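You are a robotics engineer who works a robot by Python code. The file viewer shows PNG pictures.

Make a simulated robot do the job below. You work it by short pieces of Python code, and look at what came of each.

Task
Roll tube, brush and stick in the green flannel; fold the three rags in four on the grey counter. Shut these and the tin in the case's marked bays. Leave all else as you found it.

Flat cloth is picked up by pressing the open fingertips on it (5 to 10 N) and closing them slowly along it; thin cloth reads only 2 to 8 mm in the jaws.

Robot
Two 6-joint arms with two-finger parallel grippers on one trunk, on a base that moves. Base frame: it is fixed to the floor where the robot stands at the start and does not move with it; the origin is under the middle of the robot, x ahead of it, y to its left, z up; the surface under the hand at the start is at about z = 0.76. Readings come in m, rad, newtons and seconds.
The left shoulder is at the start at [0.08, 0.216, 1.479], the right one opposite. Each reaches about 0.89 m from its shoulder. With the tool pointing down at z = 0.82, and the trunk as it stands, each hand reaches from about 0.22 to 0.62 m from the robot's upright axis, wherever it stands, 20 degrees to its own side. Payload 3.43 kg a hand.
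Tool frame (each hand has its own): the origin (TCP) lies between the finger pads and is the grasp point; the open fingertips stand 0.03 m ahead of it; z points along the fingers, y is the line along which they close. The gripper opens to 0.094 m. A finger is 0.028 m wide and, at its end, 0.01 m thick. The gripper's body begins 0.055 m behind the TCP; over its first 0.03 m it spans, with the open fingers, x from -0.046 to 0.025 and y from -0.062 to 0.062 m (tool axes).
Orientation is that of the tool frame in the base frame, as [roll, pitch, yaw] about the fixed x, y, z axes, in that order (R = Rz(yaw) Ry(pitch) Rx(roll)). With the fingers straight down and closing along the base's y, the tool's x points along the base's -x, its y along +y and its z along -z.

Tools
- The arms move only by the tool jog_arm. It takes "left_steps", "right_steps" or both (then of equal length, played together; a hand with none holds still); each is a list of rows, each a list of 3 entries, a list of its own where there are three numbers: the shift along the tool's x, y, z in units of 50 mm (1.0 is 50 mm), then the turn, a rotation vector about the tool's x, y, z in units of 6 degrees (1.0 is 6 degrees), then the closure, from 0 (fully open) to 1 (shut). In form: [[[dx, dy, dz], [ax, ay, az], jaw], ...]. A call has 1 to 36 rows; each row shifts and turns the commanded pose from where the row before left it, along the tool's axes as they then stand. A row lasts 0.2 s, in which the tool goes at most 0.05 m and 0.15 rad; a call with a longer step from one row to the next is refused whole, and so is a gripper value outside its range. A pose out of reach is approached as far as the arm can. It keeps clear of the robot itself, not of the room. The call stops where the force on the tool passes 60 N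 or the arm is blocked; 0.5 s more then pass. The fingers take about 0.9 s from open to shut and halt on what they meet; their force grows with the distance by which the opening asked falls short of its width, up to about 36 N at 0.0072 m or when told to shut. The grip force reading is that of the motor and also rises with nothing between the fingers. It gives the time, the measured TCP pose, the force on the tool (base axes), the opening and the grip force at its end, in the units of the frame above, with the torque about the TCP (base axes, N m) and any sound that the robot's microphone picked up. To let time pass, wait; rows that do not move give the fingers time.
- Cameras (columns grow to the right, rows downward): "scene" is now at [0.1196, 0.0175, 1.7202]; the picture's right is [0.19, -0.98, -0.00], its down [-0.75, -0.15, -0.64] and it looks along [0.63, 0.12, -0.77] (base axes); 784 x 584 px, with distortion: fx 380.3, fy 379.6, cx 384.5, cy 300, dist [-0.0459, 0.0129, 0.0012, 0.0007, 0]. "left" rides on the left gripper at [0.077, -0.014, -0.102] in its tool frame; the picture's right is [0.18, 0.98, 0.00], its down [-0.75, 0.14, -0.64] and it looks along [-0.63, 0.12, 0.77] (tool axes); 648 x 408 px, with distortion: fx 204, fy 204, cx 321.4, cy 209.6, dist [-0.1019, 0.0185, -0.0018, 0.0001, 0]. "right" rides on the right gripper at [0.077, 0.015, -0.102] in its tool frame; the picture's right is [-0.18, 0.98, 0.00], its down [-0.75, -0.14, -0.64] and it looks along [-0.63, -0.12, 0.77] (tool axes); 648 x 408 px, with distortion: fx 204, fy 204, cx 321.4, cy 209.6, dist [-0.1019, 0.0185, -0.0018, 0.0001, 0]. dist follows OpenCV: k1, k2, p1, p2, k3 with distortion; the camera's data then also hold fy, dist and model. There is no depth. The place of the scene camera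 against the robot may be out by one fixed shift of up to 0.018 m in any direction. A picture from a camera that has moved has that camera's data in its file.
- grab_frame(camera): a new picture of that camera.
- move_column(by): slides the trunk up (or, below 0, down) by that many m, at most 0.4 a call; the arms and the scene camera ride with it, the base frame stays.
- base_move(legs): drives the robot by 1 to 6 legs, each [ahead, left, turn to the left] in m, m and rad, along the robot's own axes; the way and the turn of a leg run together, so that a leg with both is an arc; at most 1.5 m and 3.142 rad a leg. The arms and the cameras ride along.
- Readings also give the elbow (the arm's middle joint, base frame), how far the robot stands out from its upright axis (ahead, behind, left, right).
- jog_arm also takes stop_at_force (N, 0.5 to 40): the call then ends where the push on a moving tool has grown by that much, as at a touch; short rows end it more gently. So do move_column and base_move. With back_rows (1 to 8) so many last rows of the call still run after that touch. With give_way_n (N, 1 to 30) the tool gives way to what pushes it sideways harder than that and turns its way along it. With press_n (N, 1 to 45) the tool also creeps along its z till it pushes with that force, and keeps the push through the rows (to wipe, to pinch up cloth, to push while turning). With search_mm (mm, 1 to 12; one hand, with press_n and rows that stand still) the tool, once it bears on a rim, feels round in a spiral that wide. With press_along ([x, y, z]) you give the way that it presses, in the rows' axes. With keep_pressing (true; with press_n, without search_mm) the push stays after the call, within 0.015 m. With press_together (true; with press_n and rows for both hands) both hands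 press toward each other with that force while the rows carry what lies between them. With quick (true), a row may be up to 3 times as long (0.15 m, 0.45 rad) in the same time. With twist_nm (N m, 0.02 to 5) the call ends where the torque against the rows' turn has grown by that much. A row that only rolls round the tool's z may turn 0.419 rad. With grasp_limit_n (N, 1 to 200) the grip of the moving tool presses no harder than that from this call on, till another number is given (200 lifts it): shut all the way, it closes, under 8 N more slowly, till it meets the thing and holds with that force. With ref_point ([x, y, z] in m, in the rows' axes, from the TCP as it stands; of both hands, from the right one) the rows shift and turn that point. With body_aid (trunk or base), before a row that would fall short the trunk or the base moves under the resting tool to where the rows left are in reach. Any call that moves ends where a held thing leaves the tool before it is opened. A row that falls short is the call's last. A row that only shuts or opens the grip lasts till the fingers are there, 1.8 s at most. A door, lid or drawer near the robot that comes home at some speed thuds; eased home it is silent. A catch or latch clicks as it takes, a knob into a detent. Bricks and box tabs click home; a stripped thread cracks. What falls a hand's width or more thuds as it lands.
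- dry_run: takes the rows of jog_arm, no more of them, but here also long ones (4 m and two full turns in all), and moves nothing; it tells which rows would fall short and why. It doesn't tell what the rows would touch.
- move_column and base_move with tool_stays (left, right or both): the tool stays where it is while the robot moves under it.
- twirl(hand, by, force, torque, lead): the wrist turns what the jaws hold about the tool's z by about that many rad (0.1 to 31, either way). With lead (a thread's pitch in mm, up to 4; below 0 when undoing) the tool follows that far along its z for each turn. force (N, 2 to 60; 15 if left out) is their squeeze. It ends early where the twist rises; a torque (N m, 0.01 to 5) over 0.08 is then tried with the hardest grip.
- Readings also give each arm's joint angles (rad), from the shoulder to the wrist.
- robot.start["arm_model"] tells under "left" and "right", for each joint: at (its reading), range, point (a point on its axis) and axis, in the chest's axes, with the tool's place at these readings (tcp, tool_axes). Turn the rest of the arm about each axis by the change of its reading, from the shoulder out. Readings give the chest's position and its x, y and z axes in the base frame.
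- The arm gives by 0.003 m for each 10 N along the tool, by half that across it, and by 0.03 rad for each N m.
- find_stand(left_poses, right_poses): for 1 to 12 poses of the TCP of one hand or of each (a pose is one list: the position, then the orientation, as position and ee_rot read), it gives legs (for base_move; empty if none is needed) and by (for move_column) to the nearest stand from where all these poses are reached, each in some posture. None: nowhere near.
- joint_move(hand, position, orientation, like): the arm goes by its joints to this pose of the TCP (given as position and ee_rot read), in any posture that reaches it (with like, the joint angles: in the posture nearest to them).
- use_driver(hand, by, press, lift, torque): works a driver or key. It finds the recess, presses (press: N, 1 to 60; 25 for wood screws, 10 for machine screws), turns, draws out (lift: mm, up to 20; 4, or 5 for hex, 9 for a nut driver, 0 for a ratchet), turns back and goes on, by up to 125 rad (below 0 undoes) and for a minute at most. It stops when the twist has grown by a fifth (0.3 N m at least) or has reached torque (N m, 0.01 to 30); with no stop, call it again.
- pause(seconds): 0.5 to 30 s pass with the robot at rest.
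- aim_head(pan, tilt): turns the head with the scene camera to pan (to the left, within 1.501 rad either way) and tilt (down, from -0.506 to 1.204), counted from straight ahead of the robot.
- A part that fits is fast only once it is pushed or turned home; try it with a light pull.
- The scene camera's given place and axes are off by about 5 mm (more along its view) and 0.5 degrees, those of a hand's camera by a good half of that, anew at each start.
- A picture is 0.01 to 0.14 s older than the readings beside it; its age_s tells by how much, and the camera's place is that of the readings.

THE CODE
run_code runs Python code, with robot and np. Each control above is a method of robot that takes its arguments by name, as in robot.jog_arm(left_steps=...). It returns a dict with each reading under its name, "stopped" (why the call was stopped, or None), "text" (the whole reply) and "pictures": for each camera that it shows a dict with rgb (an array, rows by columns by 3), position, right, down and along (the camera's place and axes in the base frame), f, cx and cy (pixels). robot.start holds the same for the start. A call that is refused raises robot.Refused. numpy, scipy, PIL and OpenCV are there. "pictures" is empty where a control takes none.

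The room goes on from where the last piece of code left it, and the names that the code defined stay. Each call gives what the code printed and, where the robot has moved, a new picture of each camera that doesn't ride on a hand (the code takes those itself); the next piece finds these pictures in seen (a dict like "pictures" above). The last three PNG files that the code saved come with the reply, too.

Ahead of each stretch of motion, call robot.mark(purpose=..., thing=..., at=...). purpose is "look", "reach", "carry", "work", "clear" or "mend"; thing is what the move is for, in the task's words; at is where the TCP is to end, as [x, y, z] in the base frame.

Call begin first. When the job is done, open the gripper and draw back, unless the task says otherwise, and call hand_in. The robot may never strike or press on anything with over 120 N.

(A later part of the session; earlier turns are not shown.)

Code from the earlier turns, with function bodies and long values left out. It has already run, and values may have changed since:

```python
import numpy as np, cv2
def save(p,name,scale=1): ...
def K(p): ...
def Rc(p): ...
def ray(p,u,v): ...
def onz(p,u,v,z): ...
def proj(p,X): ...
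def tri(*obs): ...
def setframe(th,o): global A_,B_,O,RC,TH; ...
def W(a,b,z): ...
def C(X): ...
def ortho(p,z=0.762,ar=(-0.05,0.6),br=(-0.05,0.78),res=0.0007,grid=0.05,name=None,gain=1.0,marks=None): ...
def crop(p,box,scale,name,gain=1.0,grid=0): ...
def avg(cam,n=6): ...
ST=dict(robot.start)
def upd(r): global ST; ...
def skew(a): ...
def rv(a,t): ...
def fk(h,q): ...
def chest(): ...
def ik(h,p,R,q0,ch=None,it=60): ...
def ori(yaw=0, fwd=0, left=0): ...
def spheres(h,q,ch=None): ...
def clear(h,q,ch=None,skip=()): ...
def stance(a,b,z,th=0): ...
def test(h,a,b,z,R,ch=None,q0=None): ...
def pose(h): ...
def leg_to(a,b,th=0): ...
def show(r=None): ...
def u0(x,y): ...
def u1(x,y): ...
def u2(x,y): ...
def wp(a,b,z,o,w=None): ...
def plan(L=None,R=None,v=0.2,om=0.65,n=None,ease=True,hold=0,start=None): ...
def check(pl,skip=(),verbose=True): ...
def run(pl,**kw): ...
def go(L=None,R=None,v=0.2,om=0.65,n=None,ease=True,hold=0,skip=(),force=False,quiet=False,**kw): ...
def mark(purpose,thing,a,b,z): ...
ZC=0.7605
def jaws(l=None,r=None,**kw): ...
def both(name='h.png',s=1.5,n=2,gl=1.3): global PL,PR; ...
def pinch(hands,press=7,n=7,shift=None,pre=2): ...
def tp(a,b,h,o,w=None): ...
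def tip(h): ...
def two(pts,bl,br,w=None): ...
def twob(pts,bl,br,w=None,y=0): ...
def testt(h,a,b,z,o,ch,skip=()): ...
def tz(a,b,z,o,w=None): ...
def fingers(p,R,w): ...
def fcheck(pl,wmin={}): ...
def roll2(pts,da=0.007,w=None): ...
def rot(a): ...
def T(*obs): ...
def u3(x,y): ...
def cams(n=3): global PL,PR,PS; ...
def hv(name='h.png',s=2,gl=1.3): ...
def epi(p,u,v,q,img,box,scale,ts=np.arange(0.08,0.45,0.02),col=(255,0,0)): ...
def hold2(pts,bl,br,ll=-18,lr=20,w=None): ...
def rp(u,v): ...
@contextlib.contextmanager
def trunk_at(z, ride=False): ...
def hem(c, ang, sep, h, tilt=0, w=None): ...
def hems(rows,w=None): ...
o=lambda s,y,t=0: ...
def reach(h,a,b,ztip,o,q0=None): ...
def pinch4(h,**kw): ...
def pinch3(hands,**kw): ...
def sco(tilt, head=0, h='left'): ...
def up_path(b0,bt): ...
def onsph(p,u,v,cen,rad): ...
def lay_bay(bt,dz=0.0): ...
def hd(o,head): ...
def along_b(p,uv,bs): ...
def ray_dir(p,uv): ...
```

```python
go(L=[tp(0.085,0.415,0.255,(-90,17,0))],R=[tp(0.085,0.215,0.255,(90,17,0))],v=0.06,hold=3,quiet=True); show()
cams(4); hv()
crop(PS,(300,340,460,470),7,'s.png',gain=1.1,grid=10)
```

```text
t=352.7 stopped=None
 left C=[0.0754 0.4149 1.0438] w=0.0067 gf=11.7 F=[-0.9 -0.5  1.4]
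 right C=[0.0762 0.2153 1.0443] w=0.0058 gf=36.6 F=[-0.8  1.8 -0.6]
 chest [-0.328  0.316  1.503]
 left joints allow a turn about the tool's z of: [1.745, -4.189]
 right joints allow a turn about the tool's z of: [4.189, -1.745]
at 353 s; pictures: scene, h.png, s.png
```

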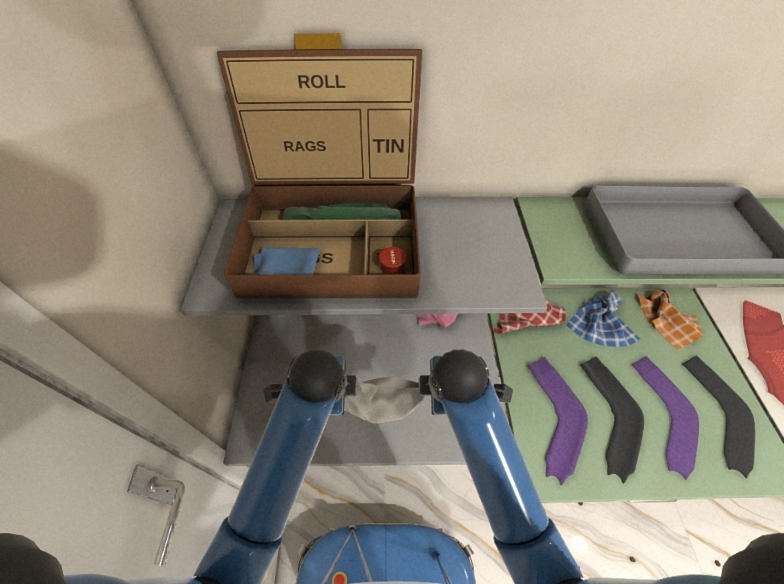

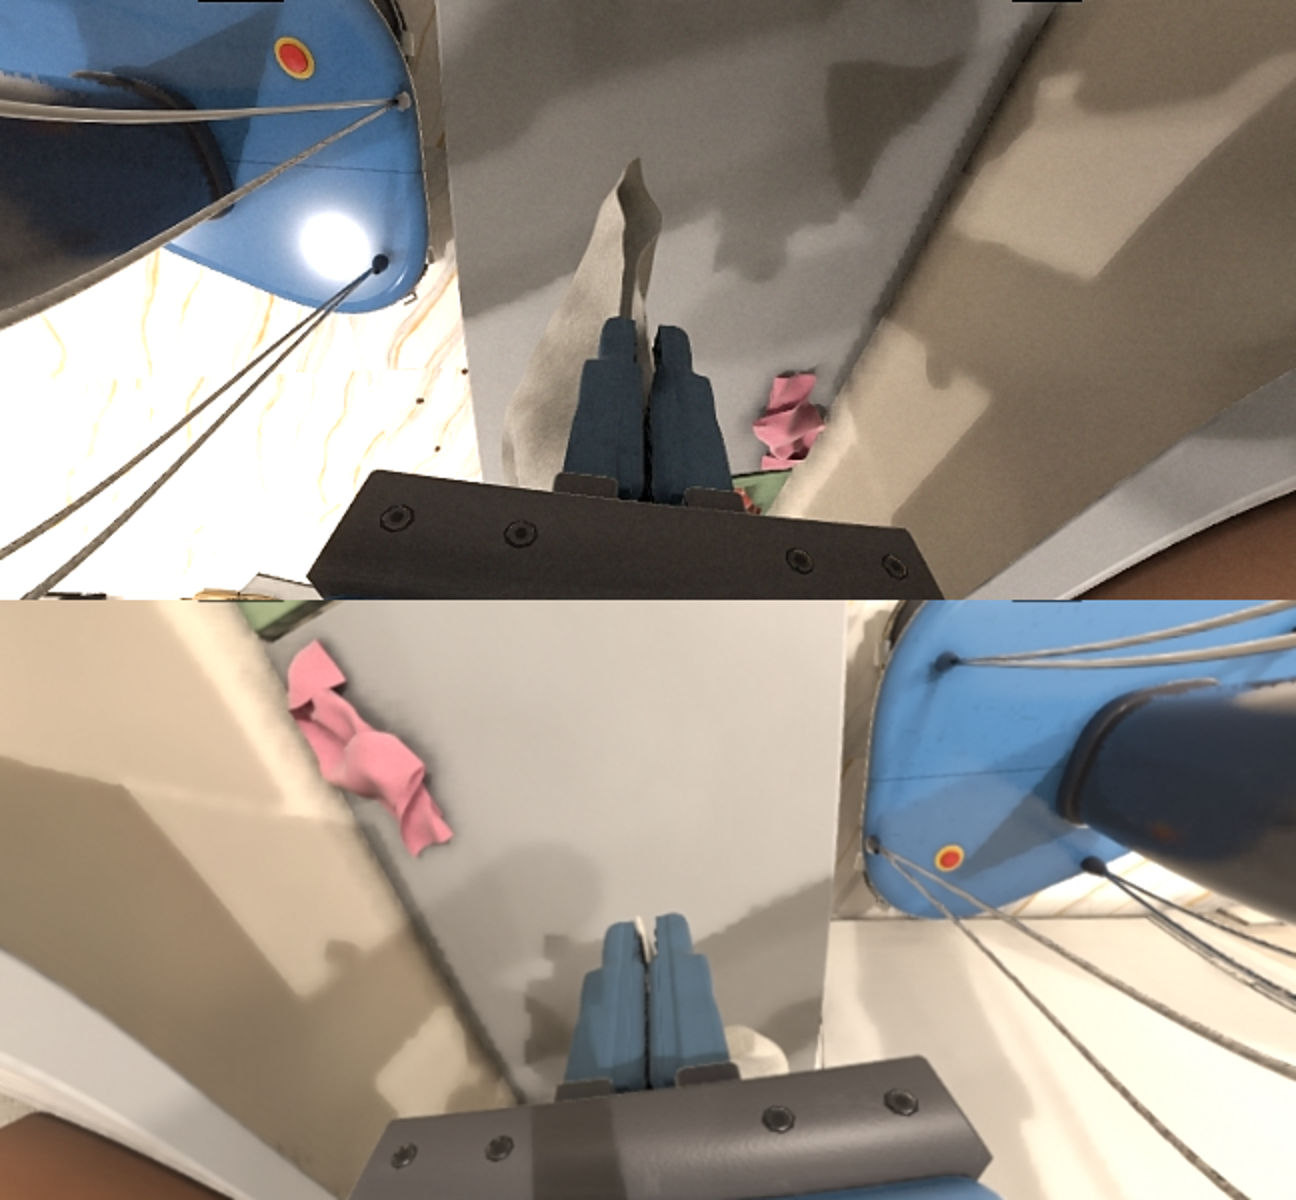

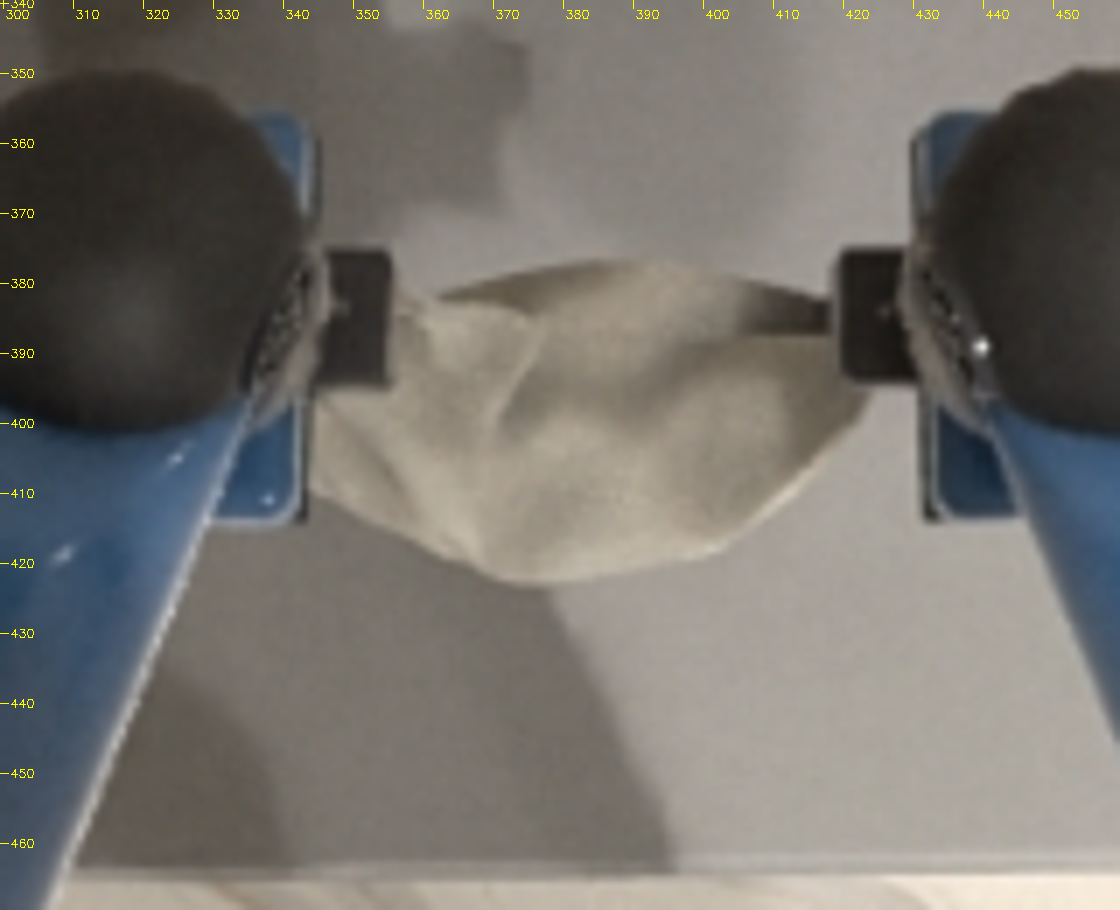

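```python
cams(12)
crop(PS,(340,370,400,430),17,'s.png',gain=1.3,grid=10)
crop(PL,(270,70,370,230),7,'l.png',gain=1.7,grid=10)
print(T((PL,319,79),(PS,346,400)))
for h in (0.03,0.05,0.07,0.09): 
    X=onz(PL,319,79,ZC+h); print(C(X).round(3),np.linalg.norm(C(X)-[0,0,ZC]-tip('left')).round(3),np.linalg.norm(C(X)-[0,0,ZC]-tip('right')).round(3))
```

```text
(array([ 0.19 ,  0.432, -0.105]), [0.0068, 0.0068])
[0.141 0.451 0.79 ] 0.234 0.331
[0.135 0.453 0.81 ] 0.214 0.318
[0.129 0.455 0.83 ] 0.194 0.306
[0.122 0.458 0.85 ] 0.174 0.296
at 357 s; pictures: s.png, l.png
```

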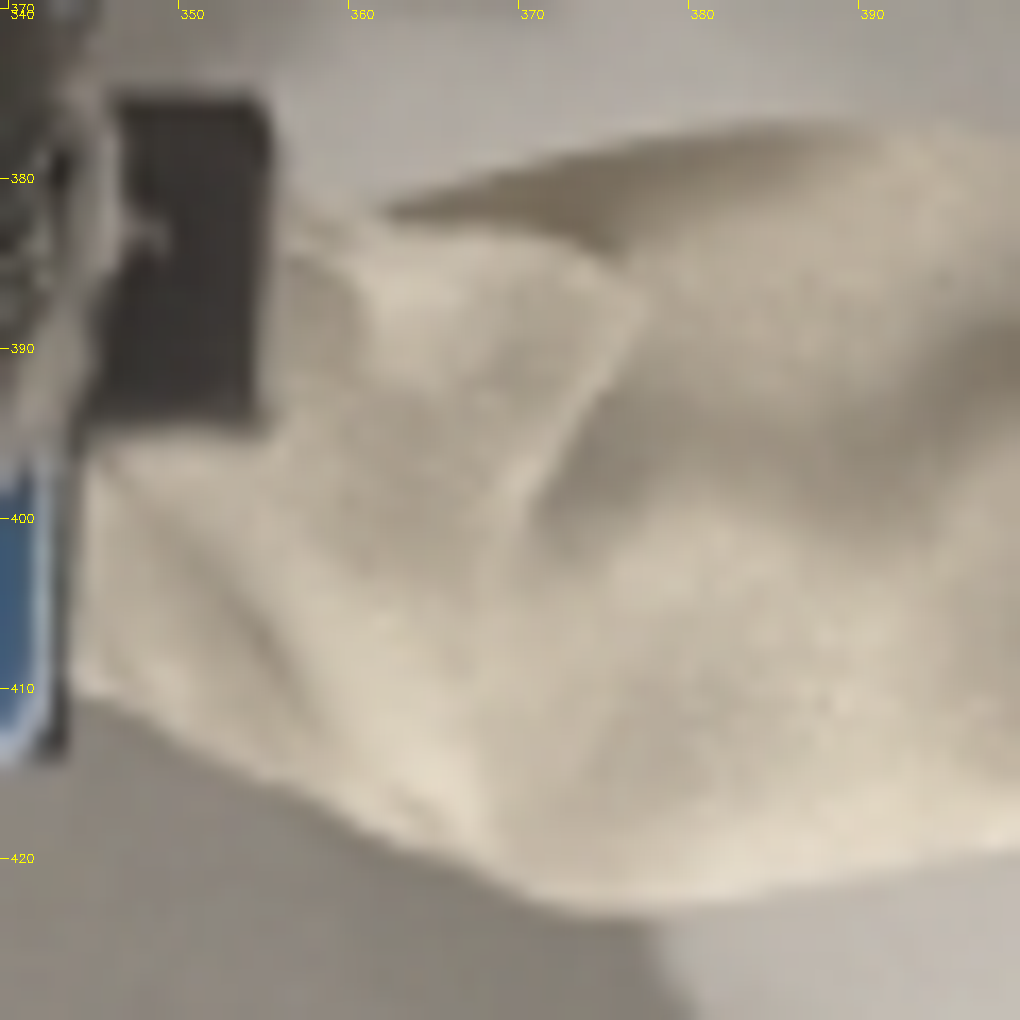

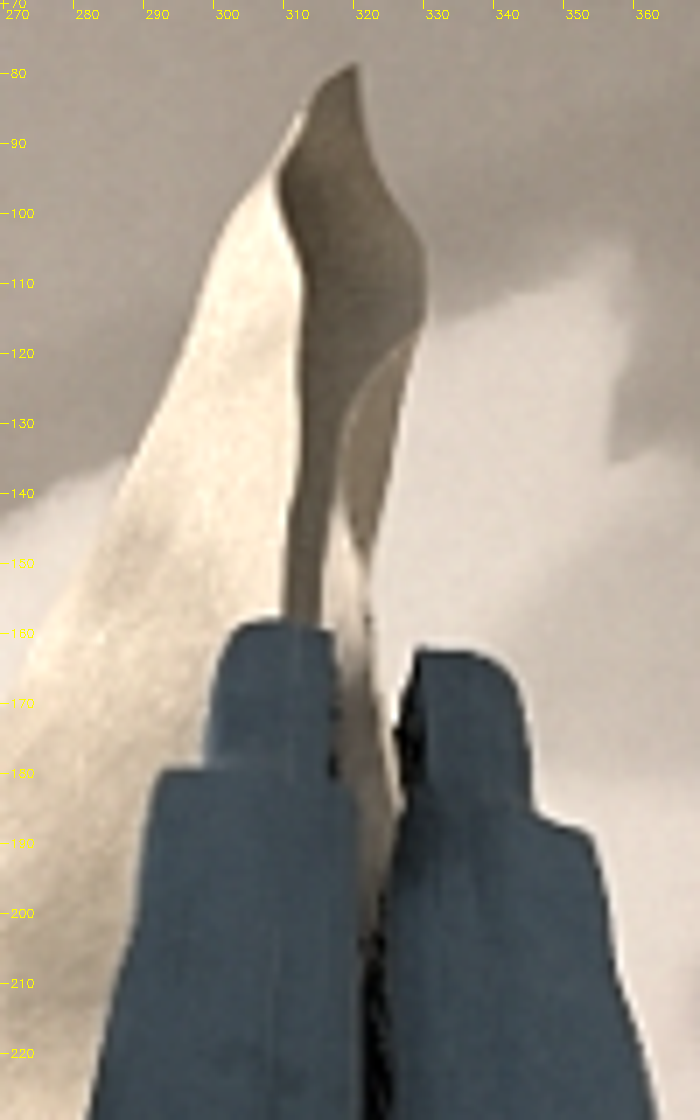

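```python
mark('mend','white rag',0.075,0.428,ZC+0.284)
go(L=[tp(0.085,0.429,0.255,(-90,17,0))],R=[tp(0.085,0.201,0.255,(90,17,0))],n=7,ease=False,quiet=True,stop_at_force=5); show()
print(tip('left'),tip('right'))
cams(6); hv()
crop(PS,(300,340,460,470),7,'s.png',gain=1.1,grid=10)
```

```text
t=359.3 stopped=None
 left C=[0.0766 0.4291 1.0441] w=0.0067 gf=12.0 F=[-0.4 -1.9  1.2]
 right C=[0.0764 0.2019 1.0439] w=0.0058 gf=35.8 F=[-1.1  4.  -1.9]
 chest [-0.328  0.316  1.503]
 left joints allow a turn about the tool's z of: [1.745, -4.189]
 right joints allow a turn about the tool's z of: [4.189, -1.745]
[0.0856 0.4292 0.255 ] [0.0853 0.202  0.2547]
at 360 s; pictures: scene, h.png, s.png
```

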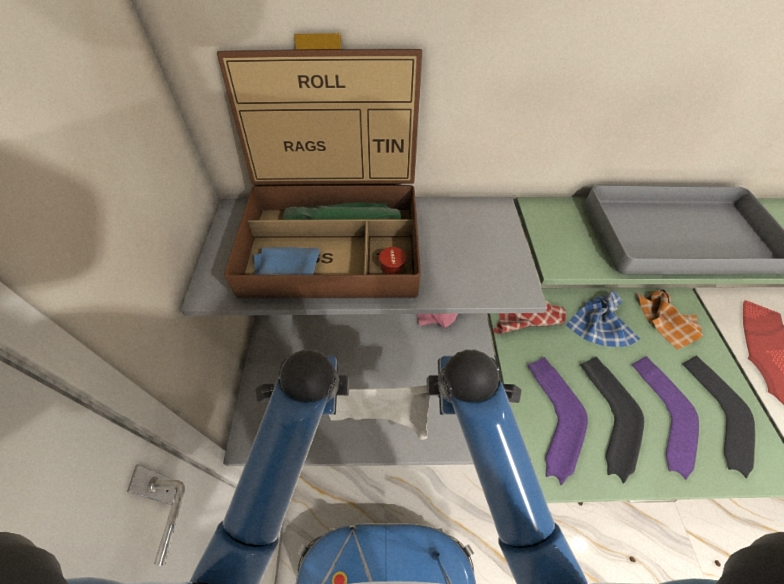

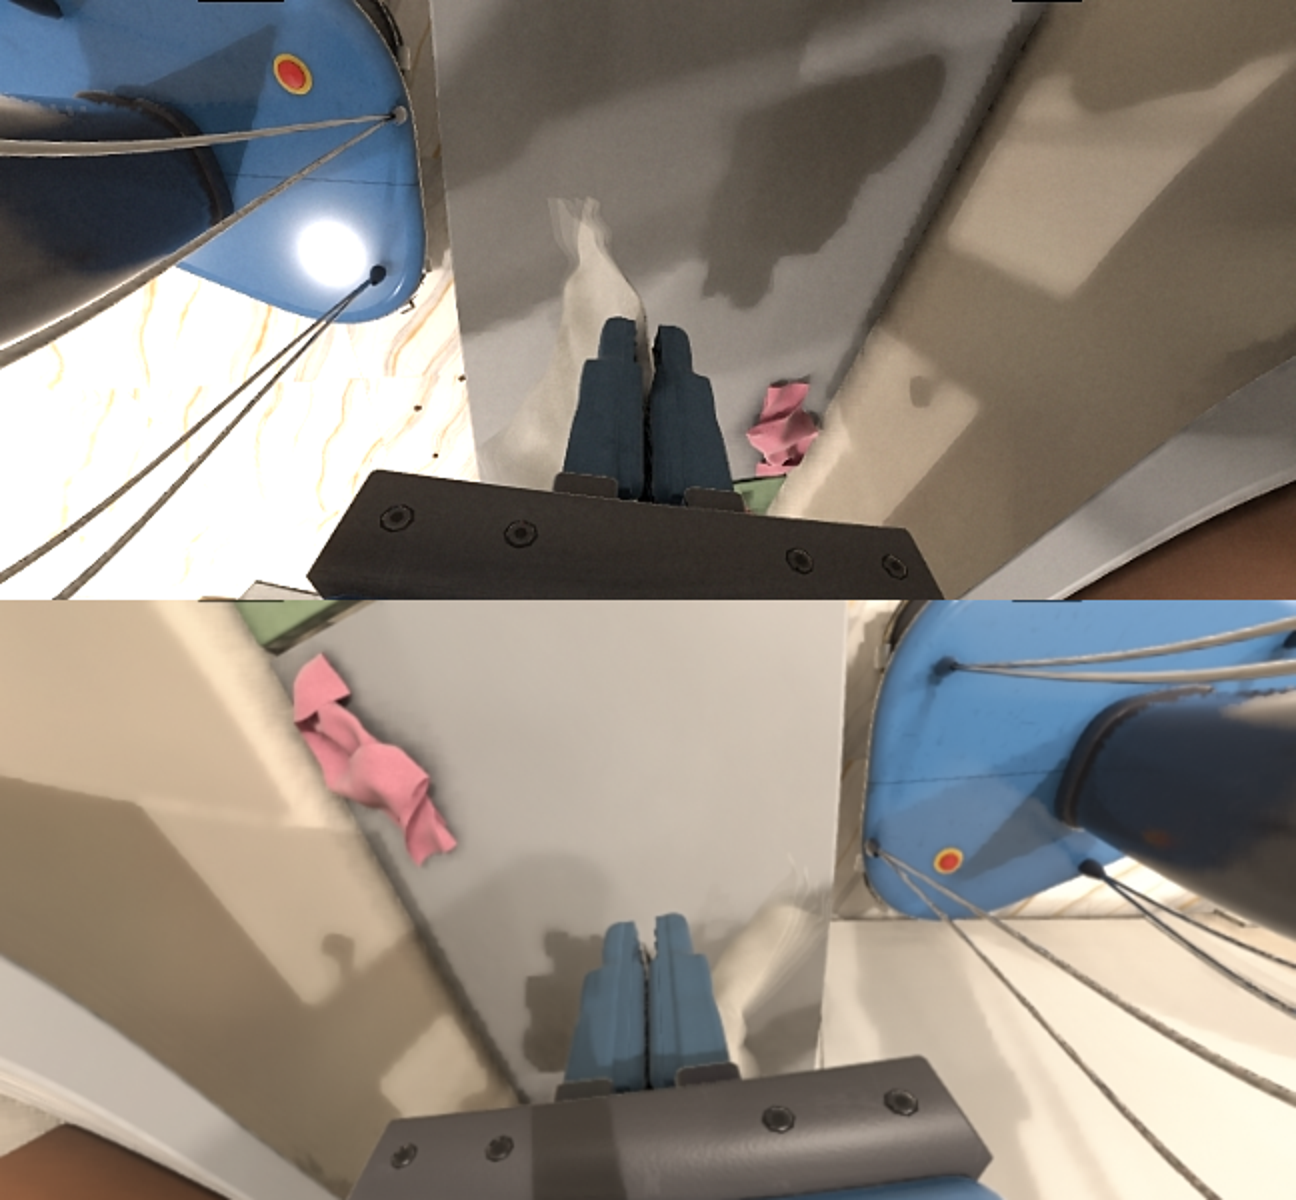

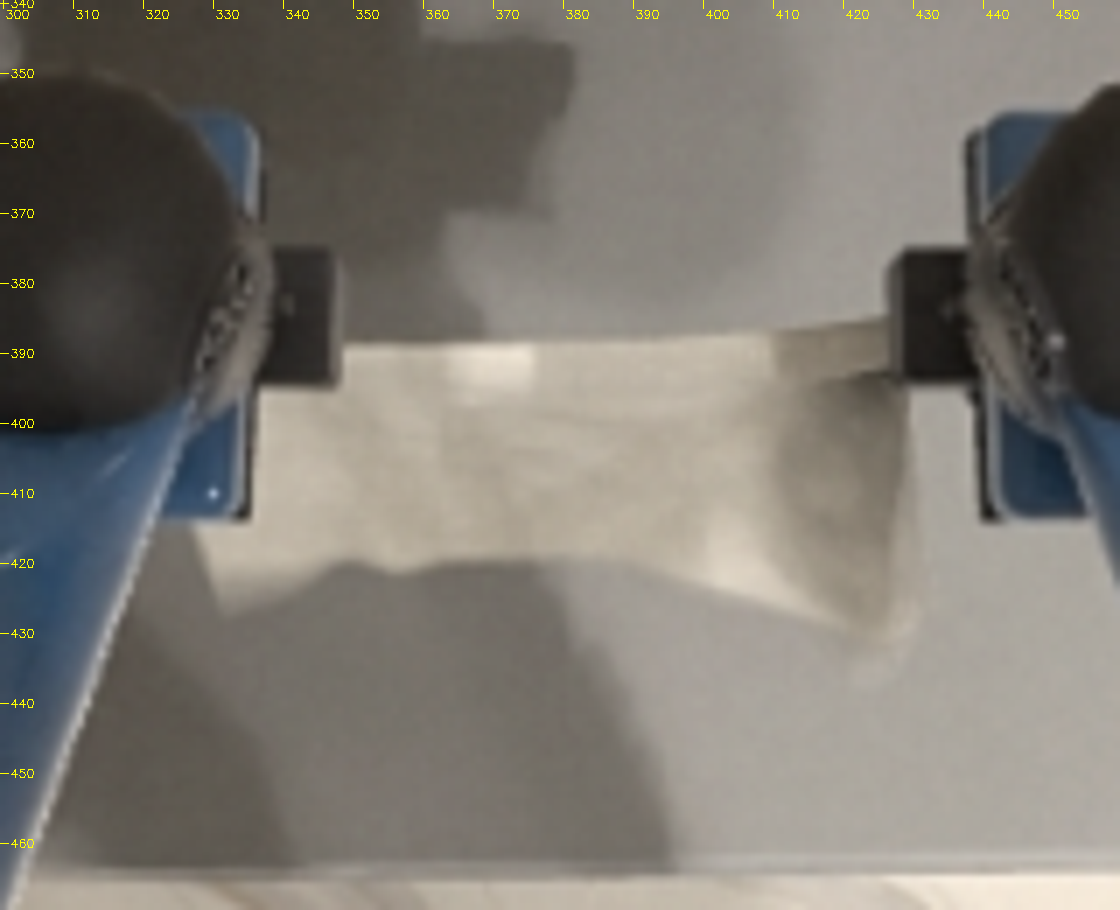

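```python
go(L=[tp(0.085,0.426,0.255,(-90,17,0))],R=[tp(0.085,0.204,0.255,(90,17,0))],n=1,hold=8,quiet=True); show()
cams(4)
crop(PL,(210,70,370,255),5.5,'l.png',gain=1.6,grid=20)
crop(PR,(290,95,450,255),5.5,'r.png',gain=1.0,grid=20)
crop(PS,(310,360,450,450),8,'s.png',gain=1.1,grid=10)
```

```text
t=364.0 stopped=None
 left C=[0.0755 0.4261 1.0435] w=0.0067 gf=11.8 F=[-0.8  0.1  1.4]
 right C=[0.0759 0.2029 1.0447] w=0.0058 gf=36.4 F=[-1.1  0.2 -0.9]
 chest [-0.328  0.316  1.503]
 left joints allow a turn about the tool's z of: [1.745, -4.189]
 right joints allow a turn about the tool's z of: [4.189, -1.745]
at 364 s; pictures: scene, l.png, r.png, s.png
```

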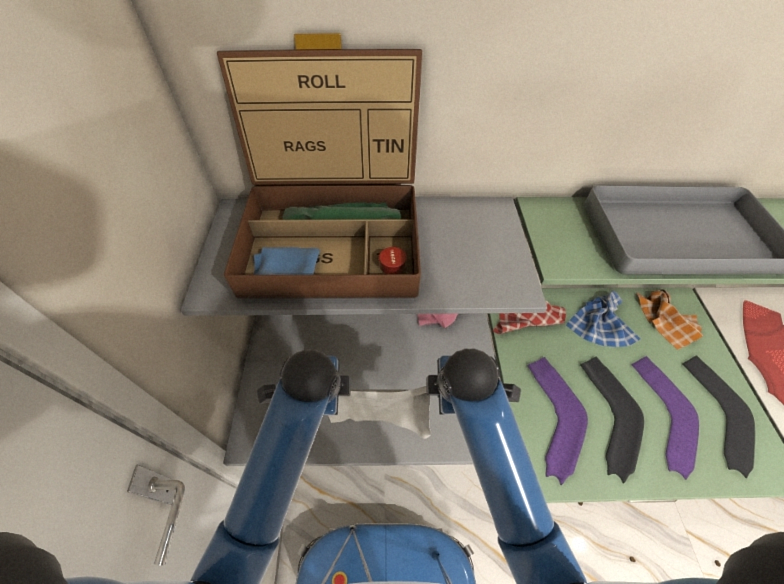

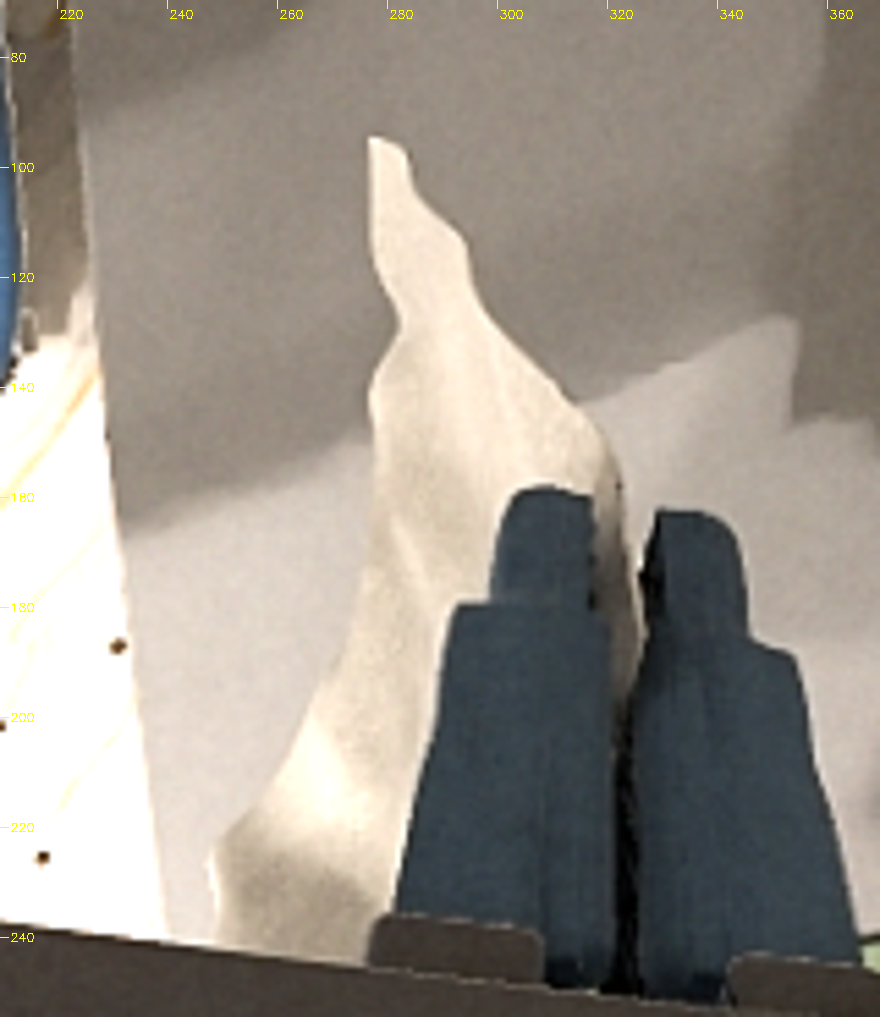

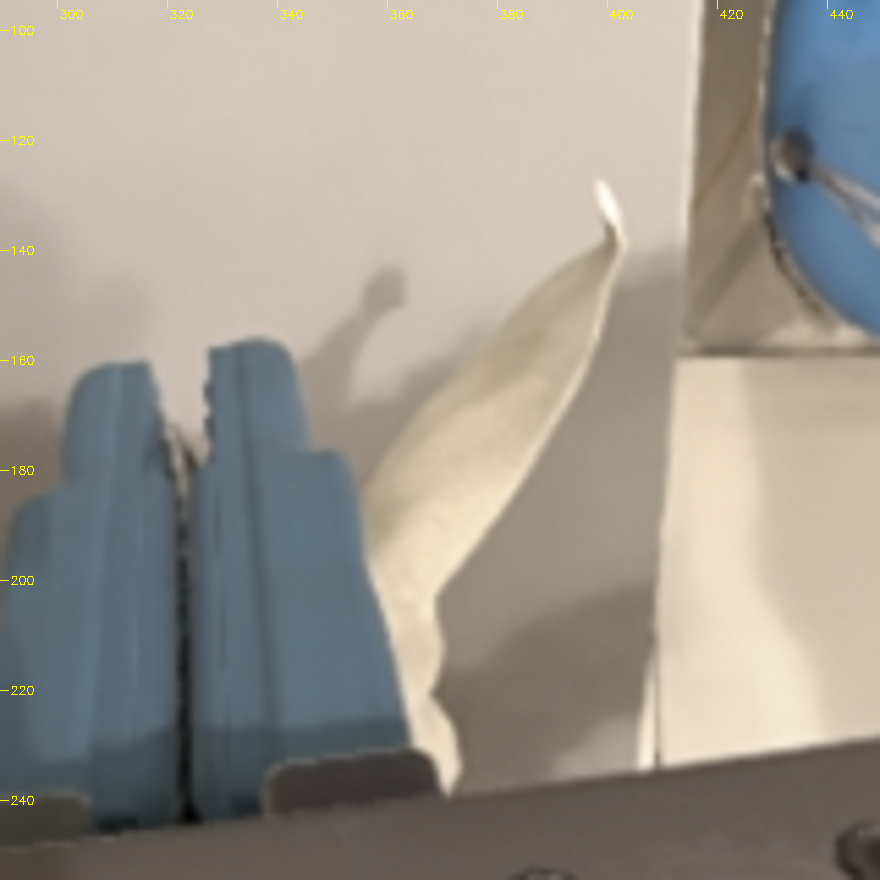

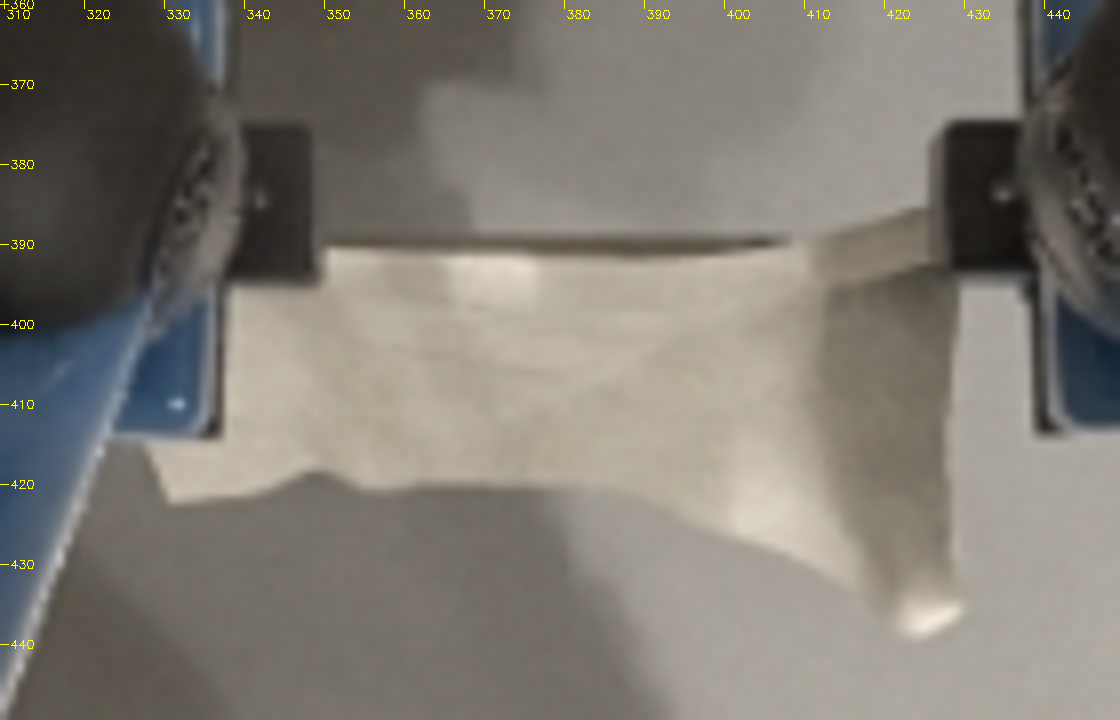

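```python
print(T((PL,277,94),(PS,330.5,422.5)),T((PR,398,127),(PS,429.5,435)))
sp=0.221
Hh=hems([((0.02,0.315),0,sp,0.252,6),((-0.014,0.315),0,sp,0.222,0),((0.006,0.315),0,sp,0.182,0),((0.06,0.315),0,sp,0.135,0),((0.115,0.315),0,sp,0.088,0),((0.148,0.315),0,sp,0.06,0)])
mark('work','white rag',0.148,0.315,ZC+0.09)
go(**Hh,v=0.12,skip=('counter',),hold=2)
print(tip('left'),tip('right'))
cams(4); hv()
ortho(PS,z=0.763,ar=(-0.08,0.25),br=(0.13,0.51),res=0.00035,name='o_s.png',gain=1.2,grid=0.02)
```

```text
(array([0.071, 0.444, 0.083]), [0.0004, 0.0004]) (array([0.031, 0.217, 0.122]), [0.0002, 0.0002])
left rows 17 ikerr 0.0000@13 clear (0.025, 'fore-shelf', 15) dq 0.13 qend [-0.27  0.2   1.17 -0.   -1.37 -1.31]
right rows 17 ikerr 0.0000@13 clear (0.025, 'fore-shelf', 15) dq 0.13 qend [-0.25  0.19  1.18 -0.   -1.37 -1.31]
arm-arm (0.125, 'body', 'body', 2)
t=368.2 stopped=None
 left C=[0.1489 0.4252 0.8509] w=0.0067 gf=12.1 F=[-1.1  0.8  0.9]
 right C=[0.1487 0.204  0.8504] w=0.0058 gf=35.9 F=[-1.9  0.9 -1.3]
 chest [-0.328  0.316  1.503]
 left joints allow a turn about the tool's z of: [1.571, -4.189]
 right joints allow a turn about the tool's z of: [4.189, -1.571]
[0.149  0.4253 0.0604] [0.1488 0.2038 0.0599]
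at 369 s; pictures: scene, h.png, o_s.png
```

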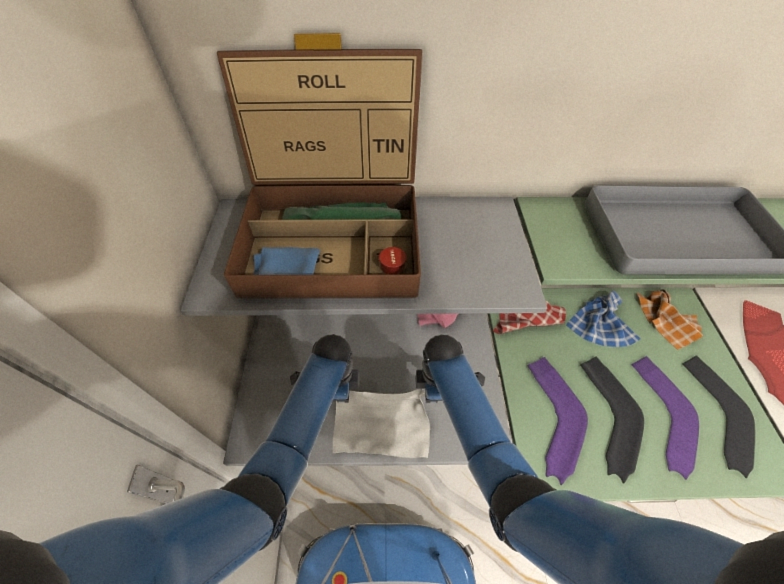

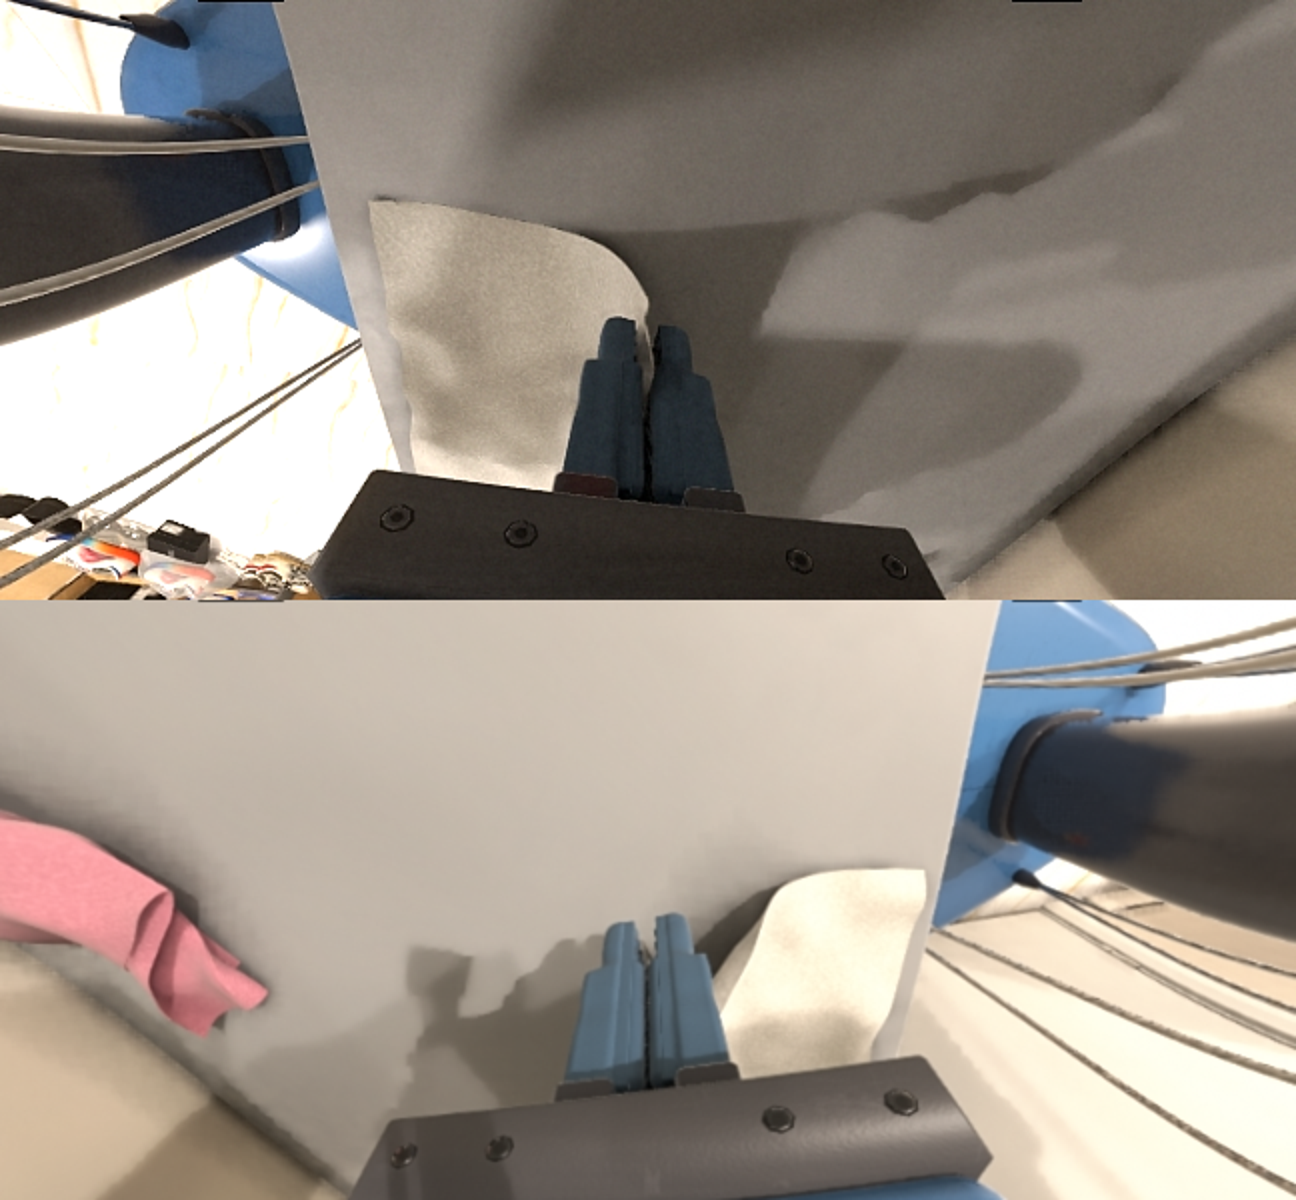

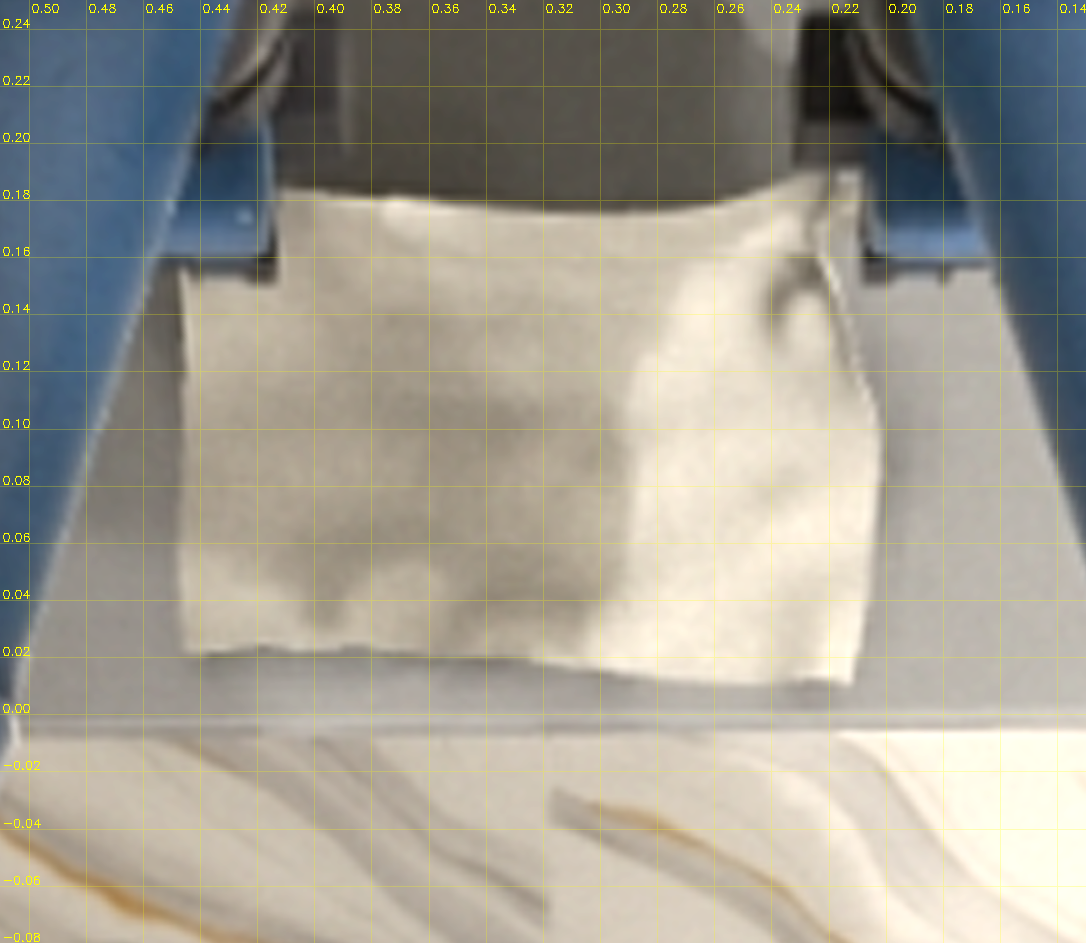

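```python
mark('work','white rag',0.04,0.316,ZC+0.055)
go(L=[tp(0.120,0.425,0.066,(-91,8,0)),tp(0.086,0.425,0.055,(-92,17,0)),tp(0.061,0.426,0.028,(-92,24,0))],
   R=[tp(0.116,0.206,0.066,(89,8,0)),tp(0.078,0.208,0.055,(88,17,0)),tp(0.050,0.210,0.028,(88,24,0))],v=0.09,skip=('counter',),hold=1)
print(tip('left'),tip('right'))
cams(4); hv()
ortho(PS,z=0.765,ar=(-0.08,0.25),br=(0.13,0.51),res=0.00035,name='o_s.png',gain=1.2,grid=0.02)
```

```text
left rows 9 ikerr 0.0000@2 clear (0.025, 'fore-shelf', 0) dq 0.11 qend [-0.46 -0.24  1.47 -0.24 -0.87 -1.02]
right rows 9 ikerr 0.0000@2 clear (0.025, 'fore-shelf', 0) dq 0.12 qend [-0.49 -0.26  1.49 -0.25 -0.87 -0.91]
arm-arm (0.12, 'body', 'body', 7)
t=370.9 stopped=None
 left C=[0.0482 0.4255 0.8162] w=0.0067 gf=12.2 F=[0.8 1.5 1.9]
 right C=[0.0373 0.2098 0.8162] w=0.0058 gf=36.5 F=[-0.3  1.2 -3.2]
 chest [-0.328  0.316  1.503]
 left joints allow a turn about the tool's z of: [1.92, -4.014]
 right joints allow a turn about the tool's z of: [3.84, -2.094]
[0.0602 0.4255 0.0282] [0.0494 0.2099 0.0283]
at 371 s; pictures: scene, h.png, o_s.png
```

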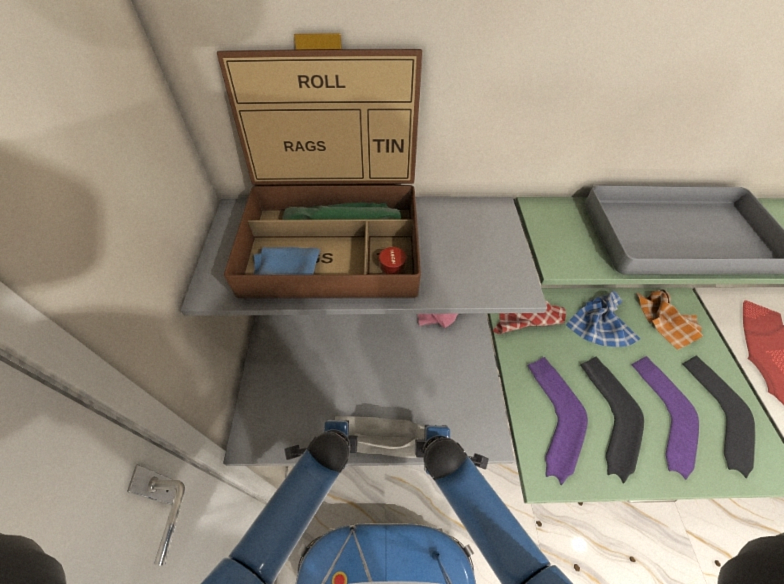

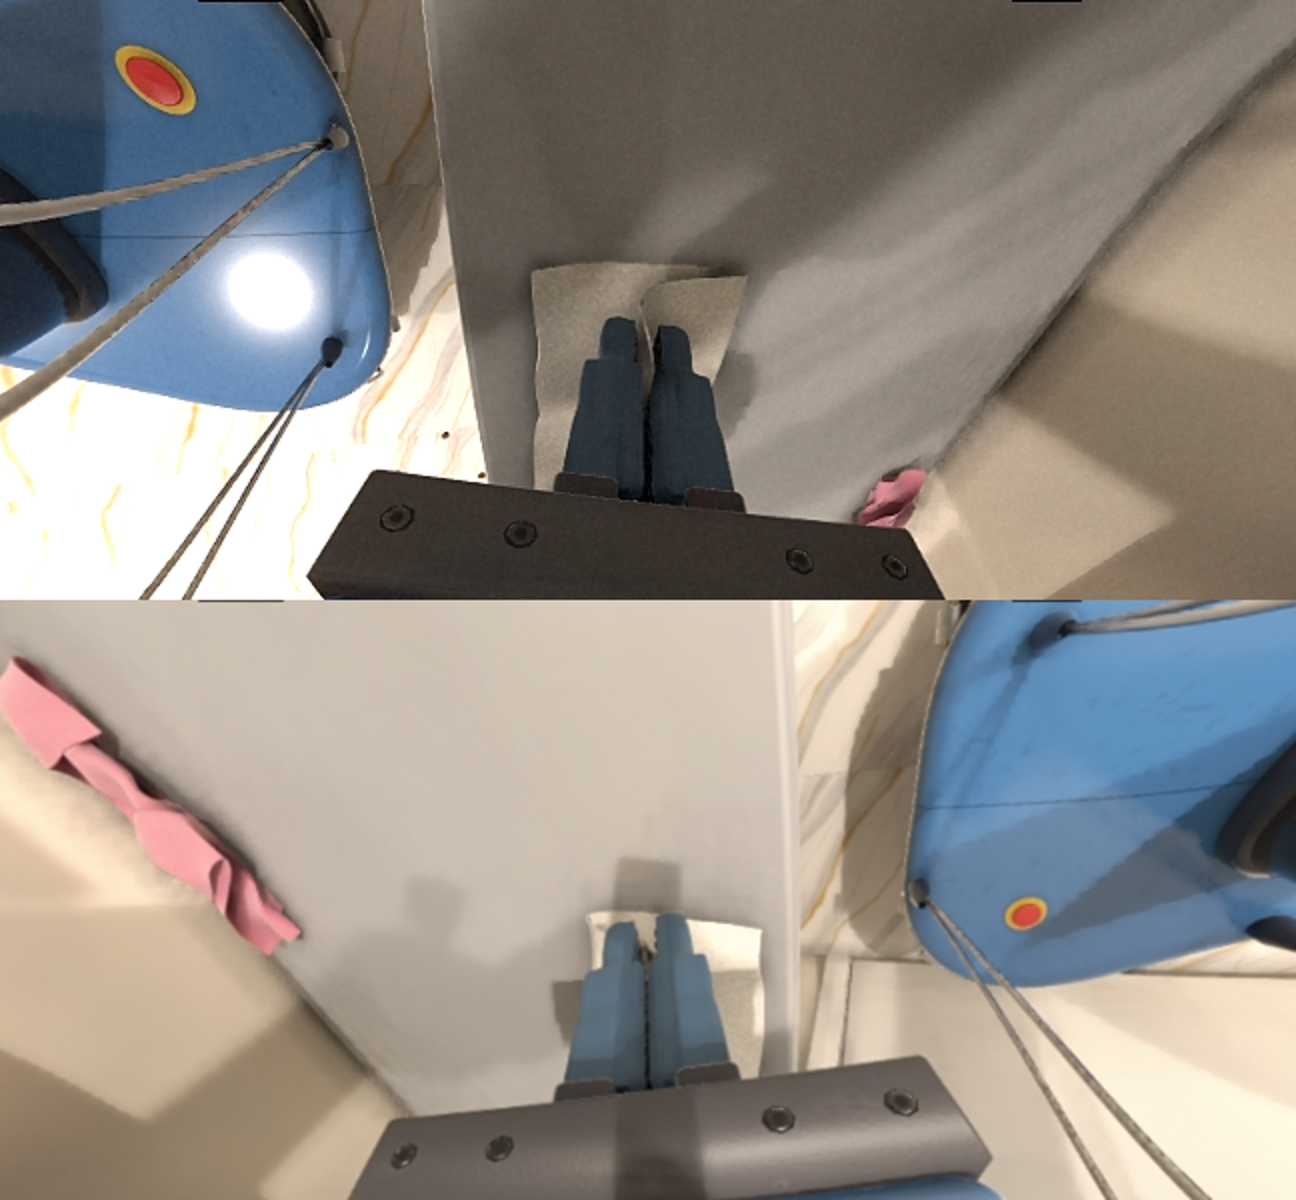

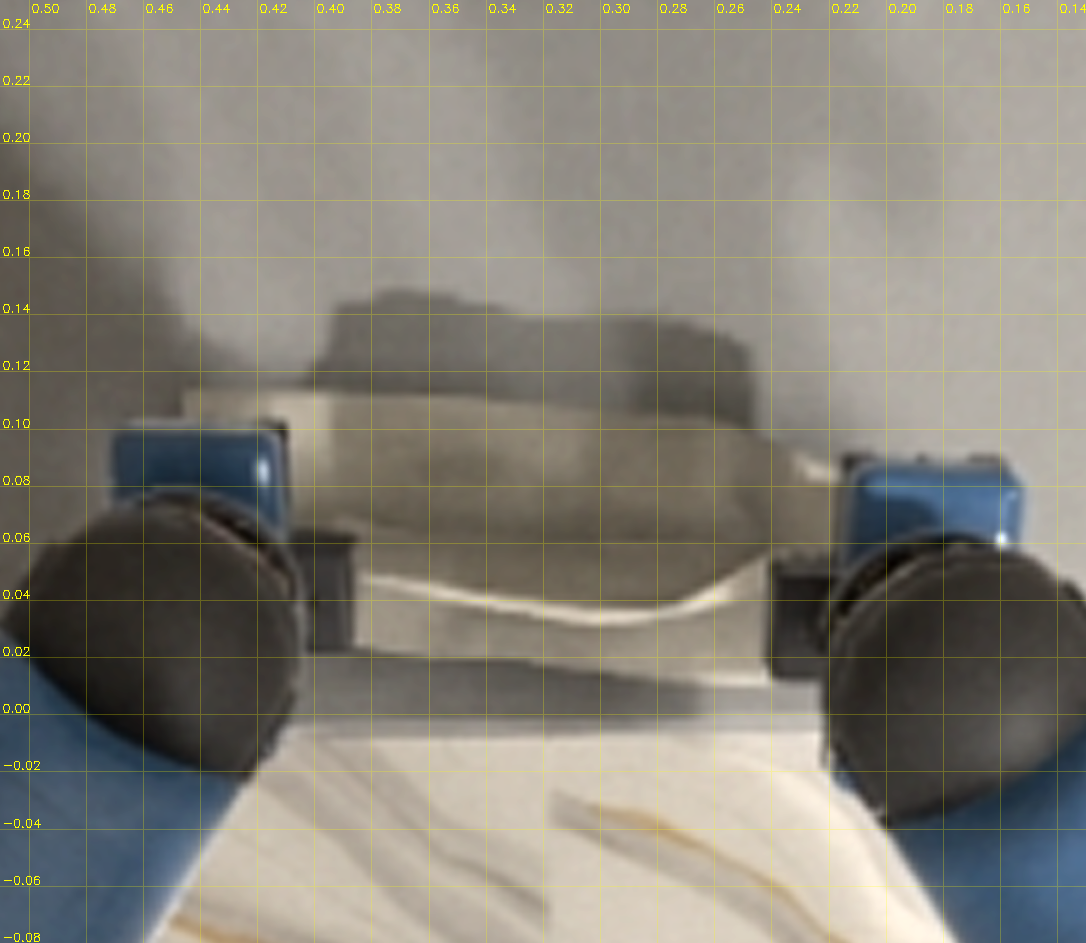

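```python
cams(1)
show()
```

```text
t=370.9 stopped=None
 left C=[0.0482 0.4255 0.8162] w=0.0067 gf=12.2 F=[0.8 1.5 1.9]
 right C=[0.0373 0.2098 0.8162] w=0.0058 gf=36.5 F=[-0.3  1.2 -3.2]
 chest [-0.328  0.316  1.503]
 left joints allow a turn about the tool's z of: [1.92, -4.014]
 right joints allow a turn about the tool's z of: [3.84, -2.094]
at 374 s; pictures: none, as the robot has not moved
```

```python
cams(3)
ortho(PS,z=0.763,ar=(-0.08,0.3),br=(0.1,0.56),res=0.0005,grid=0.02,name='o.png',gain=1.0)
hv('h.png')
crop(PS,(0,0,784,584),1.5,'s.png')
```

```text
at 377 s; pictures: o.png, h.png, s.png
```

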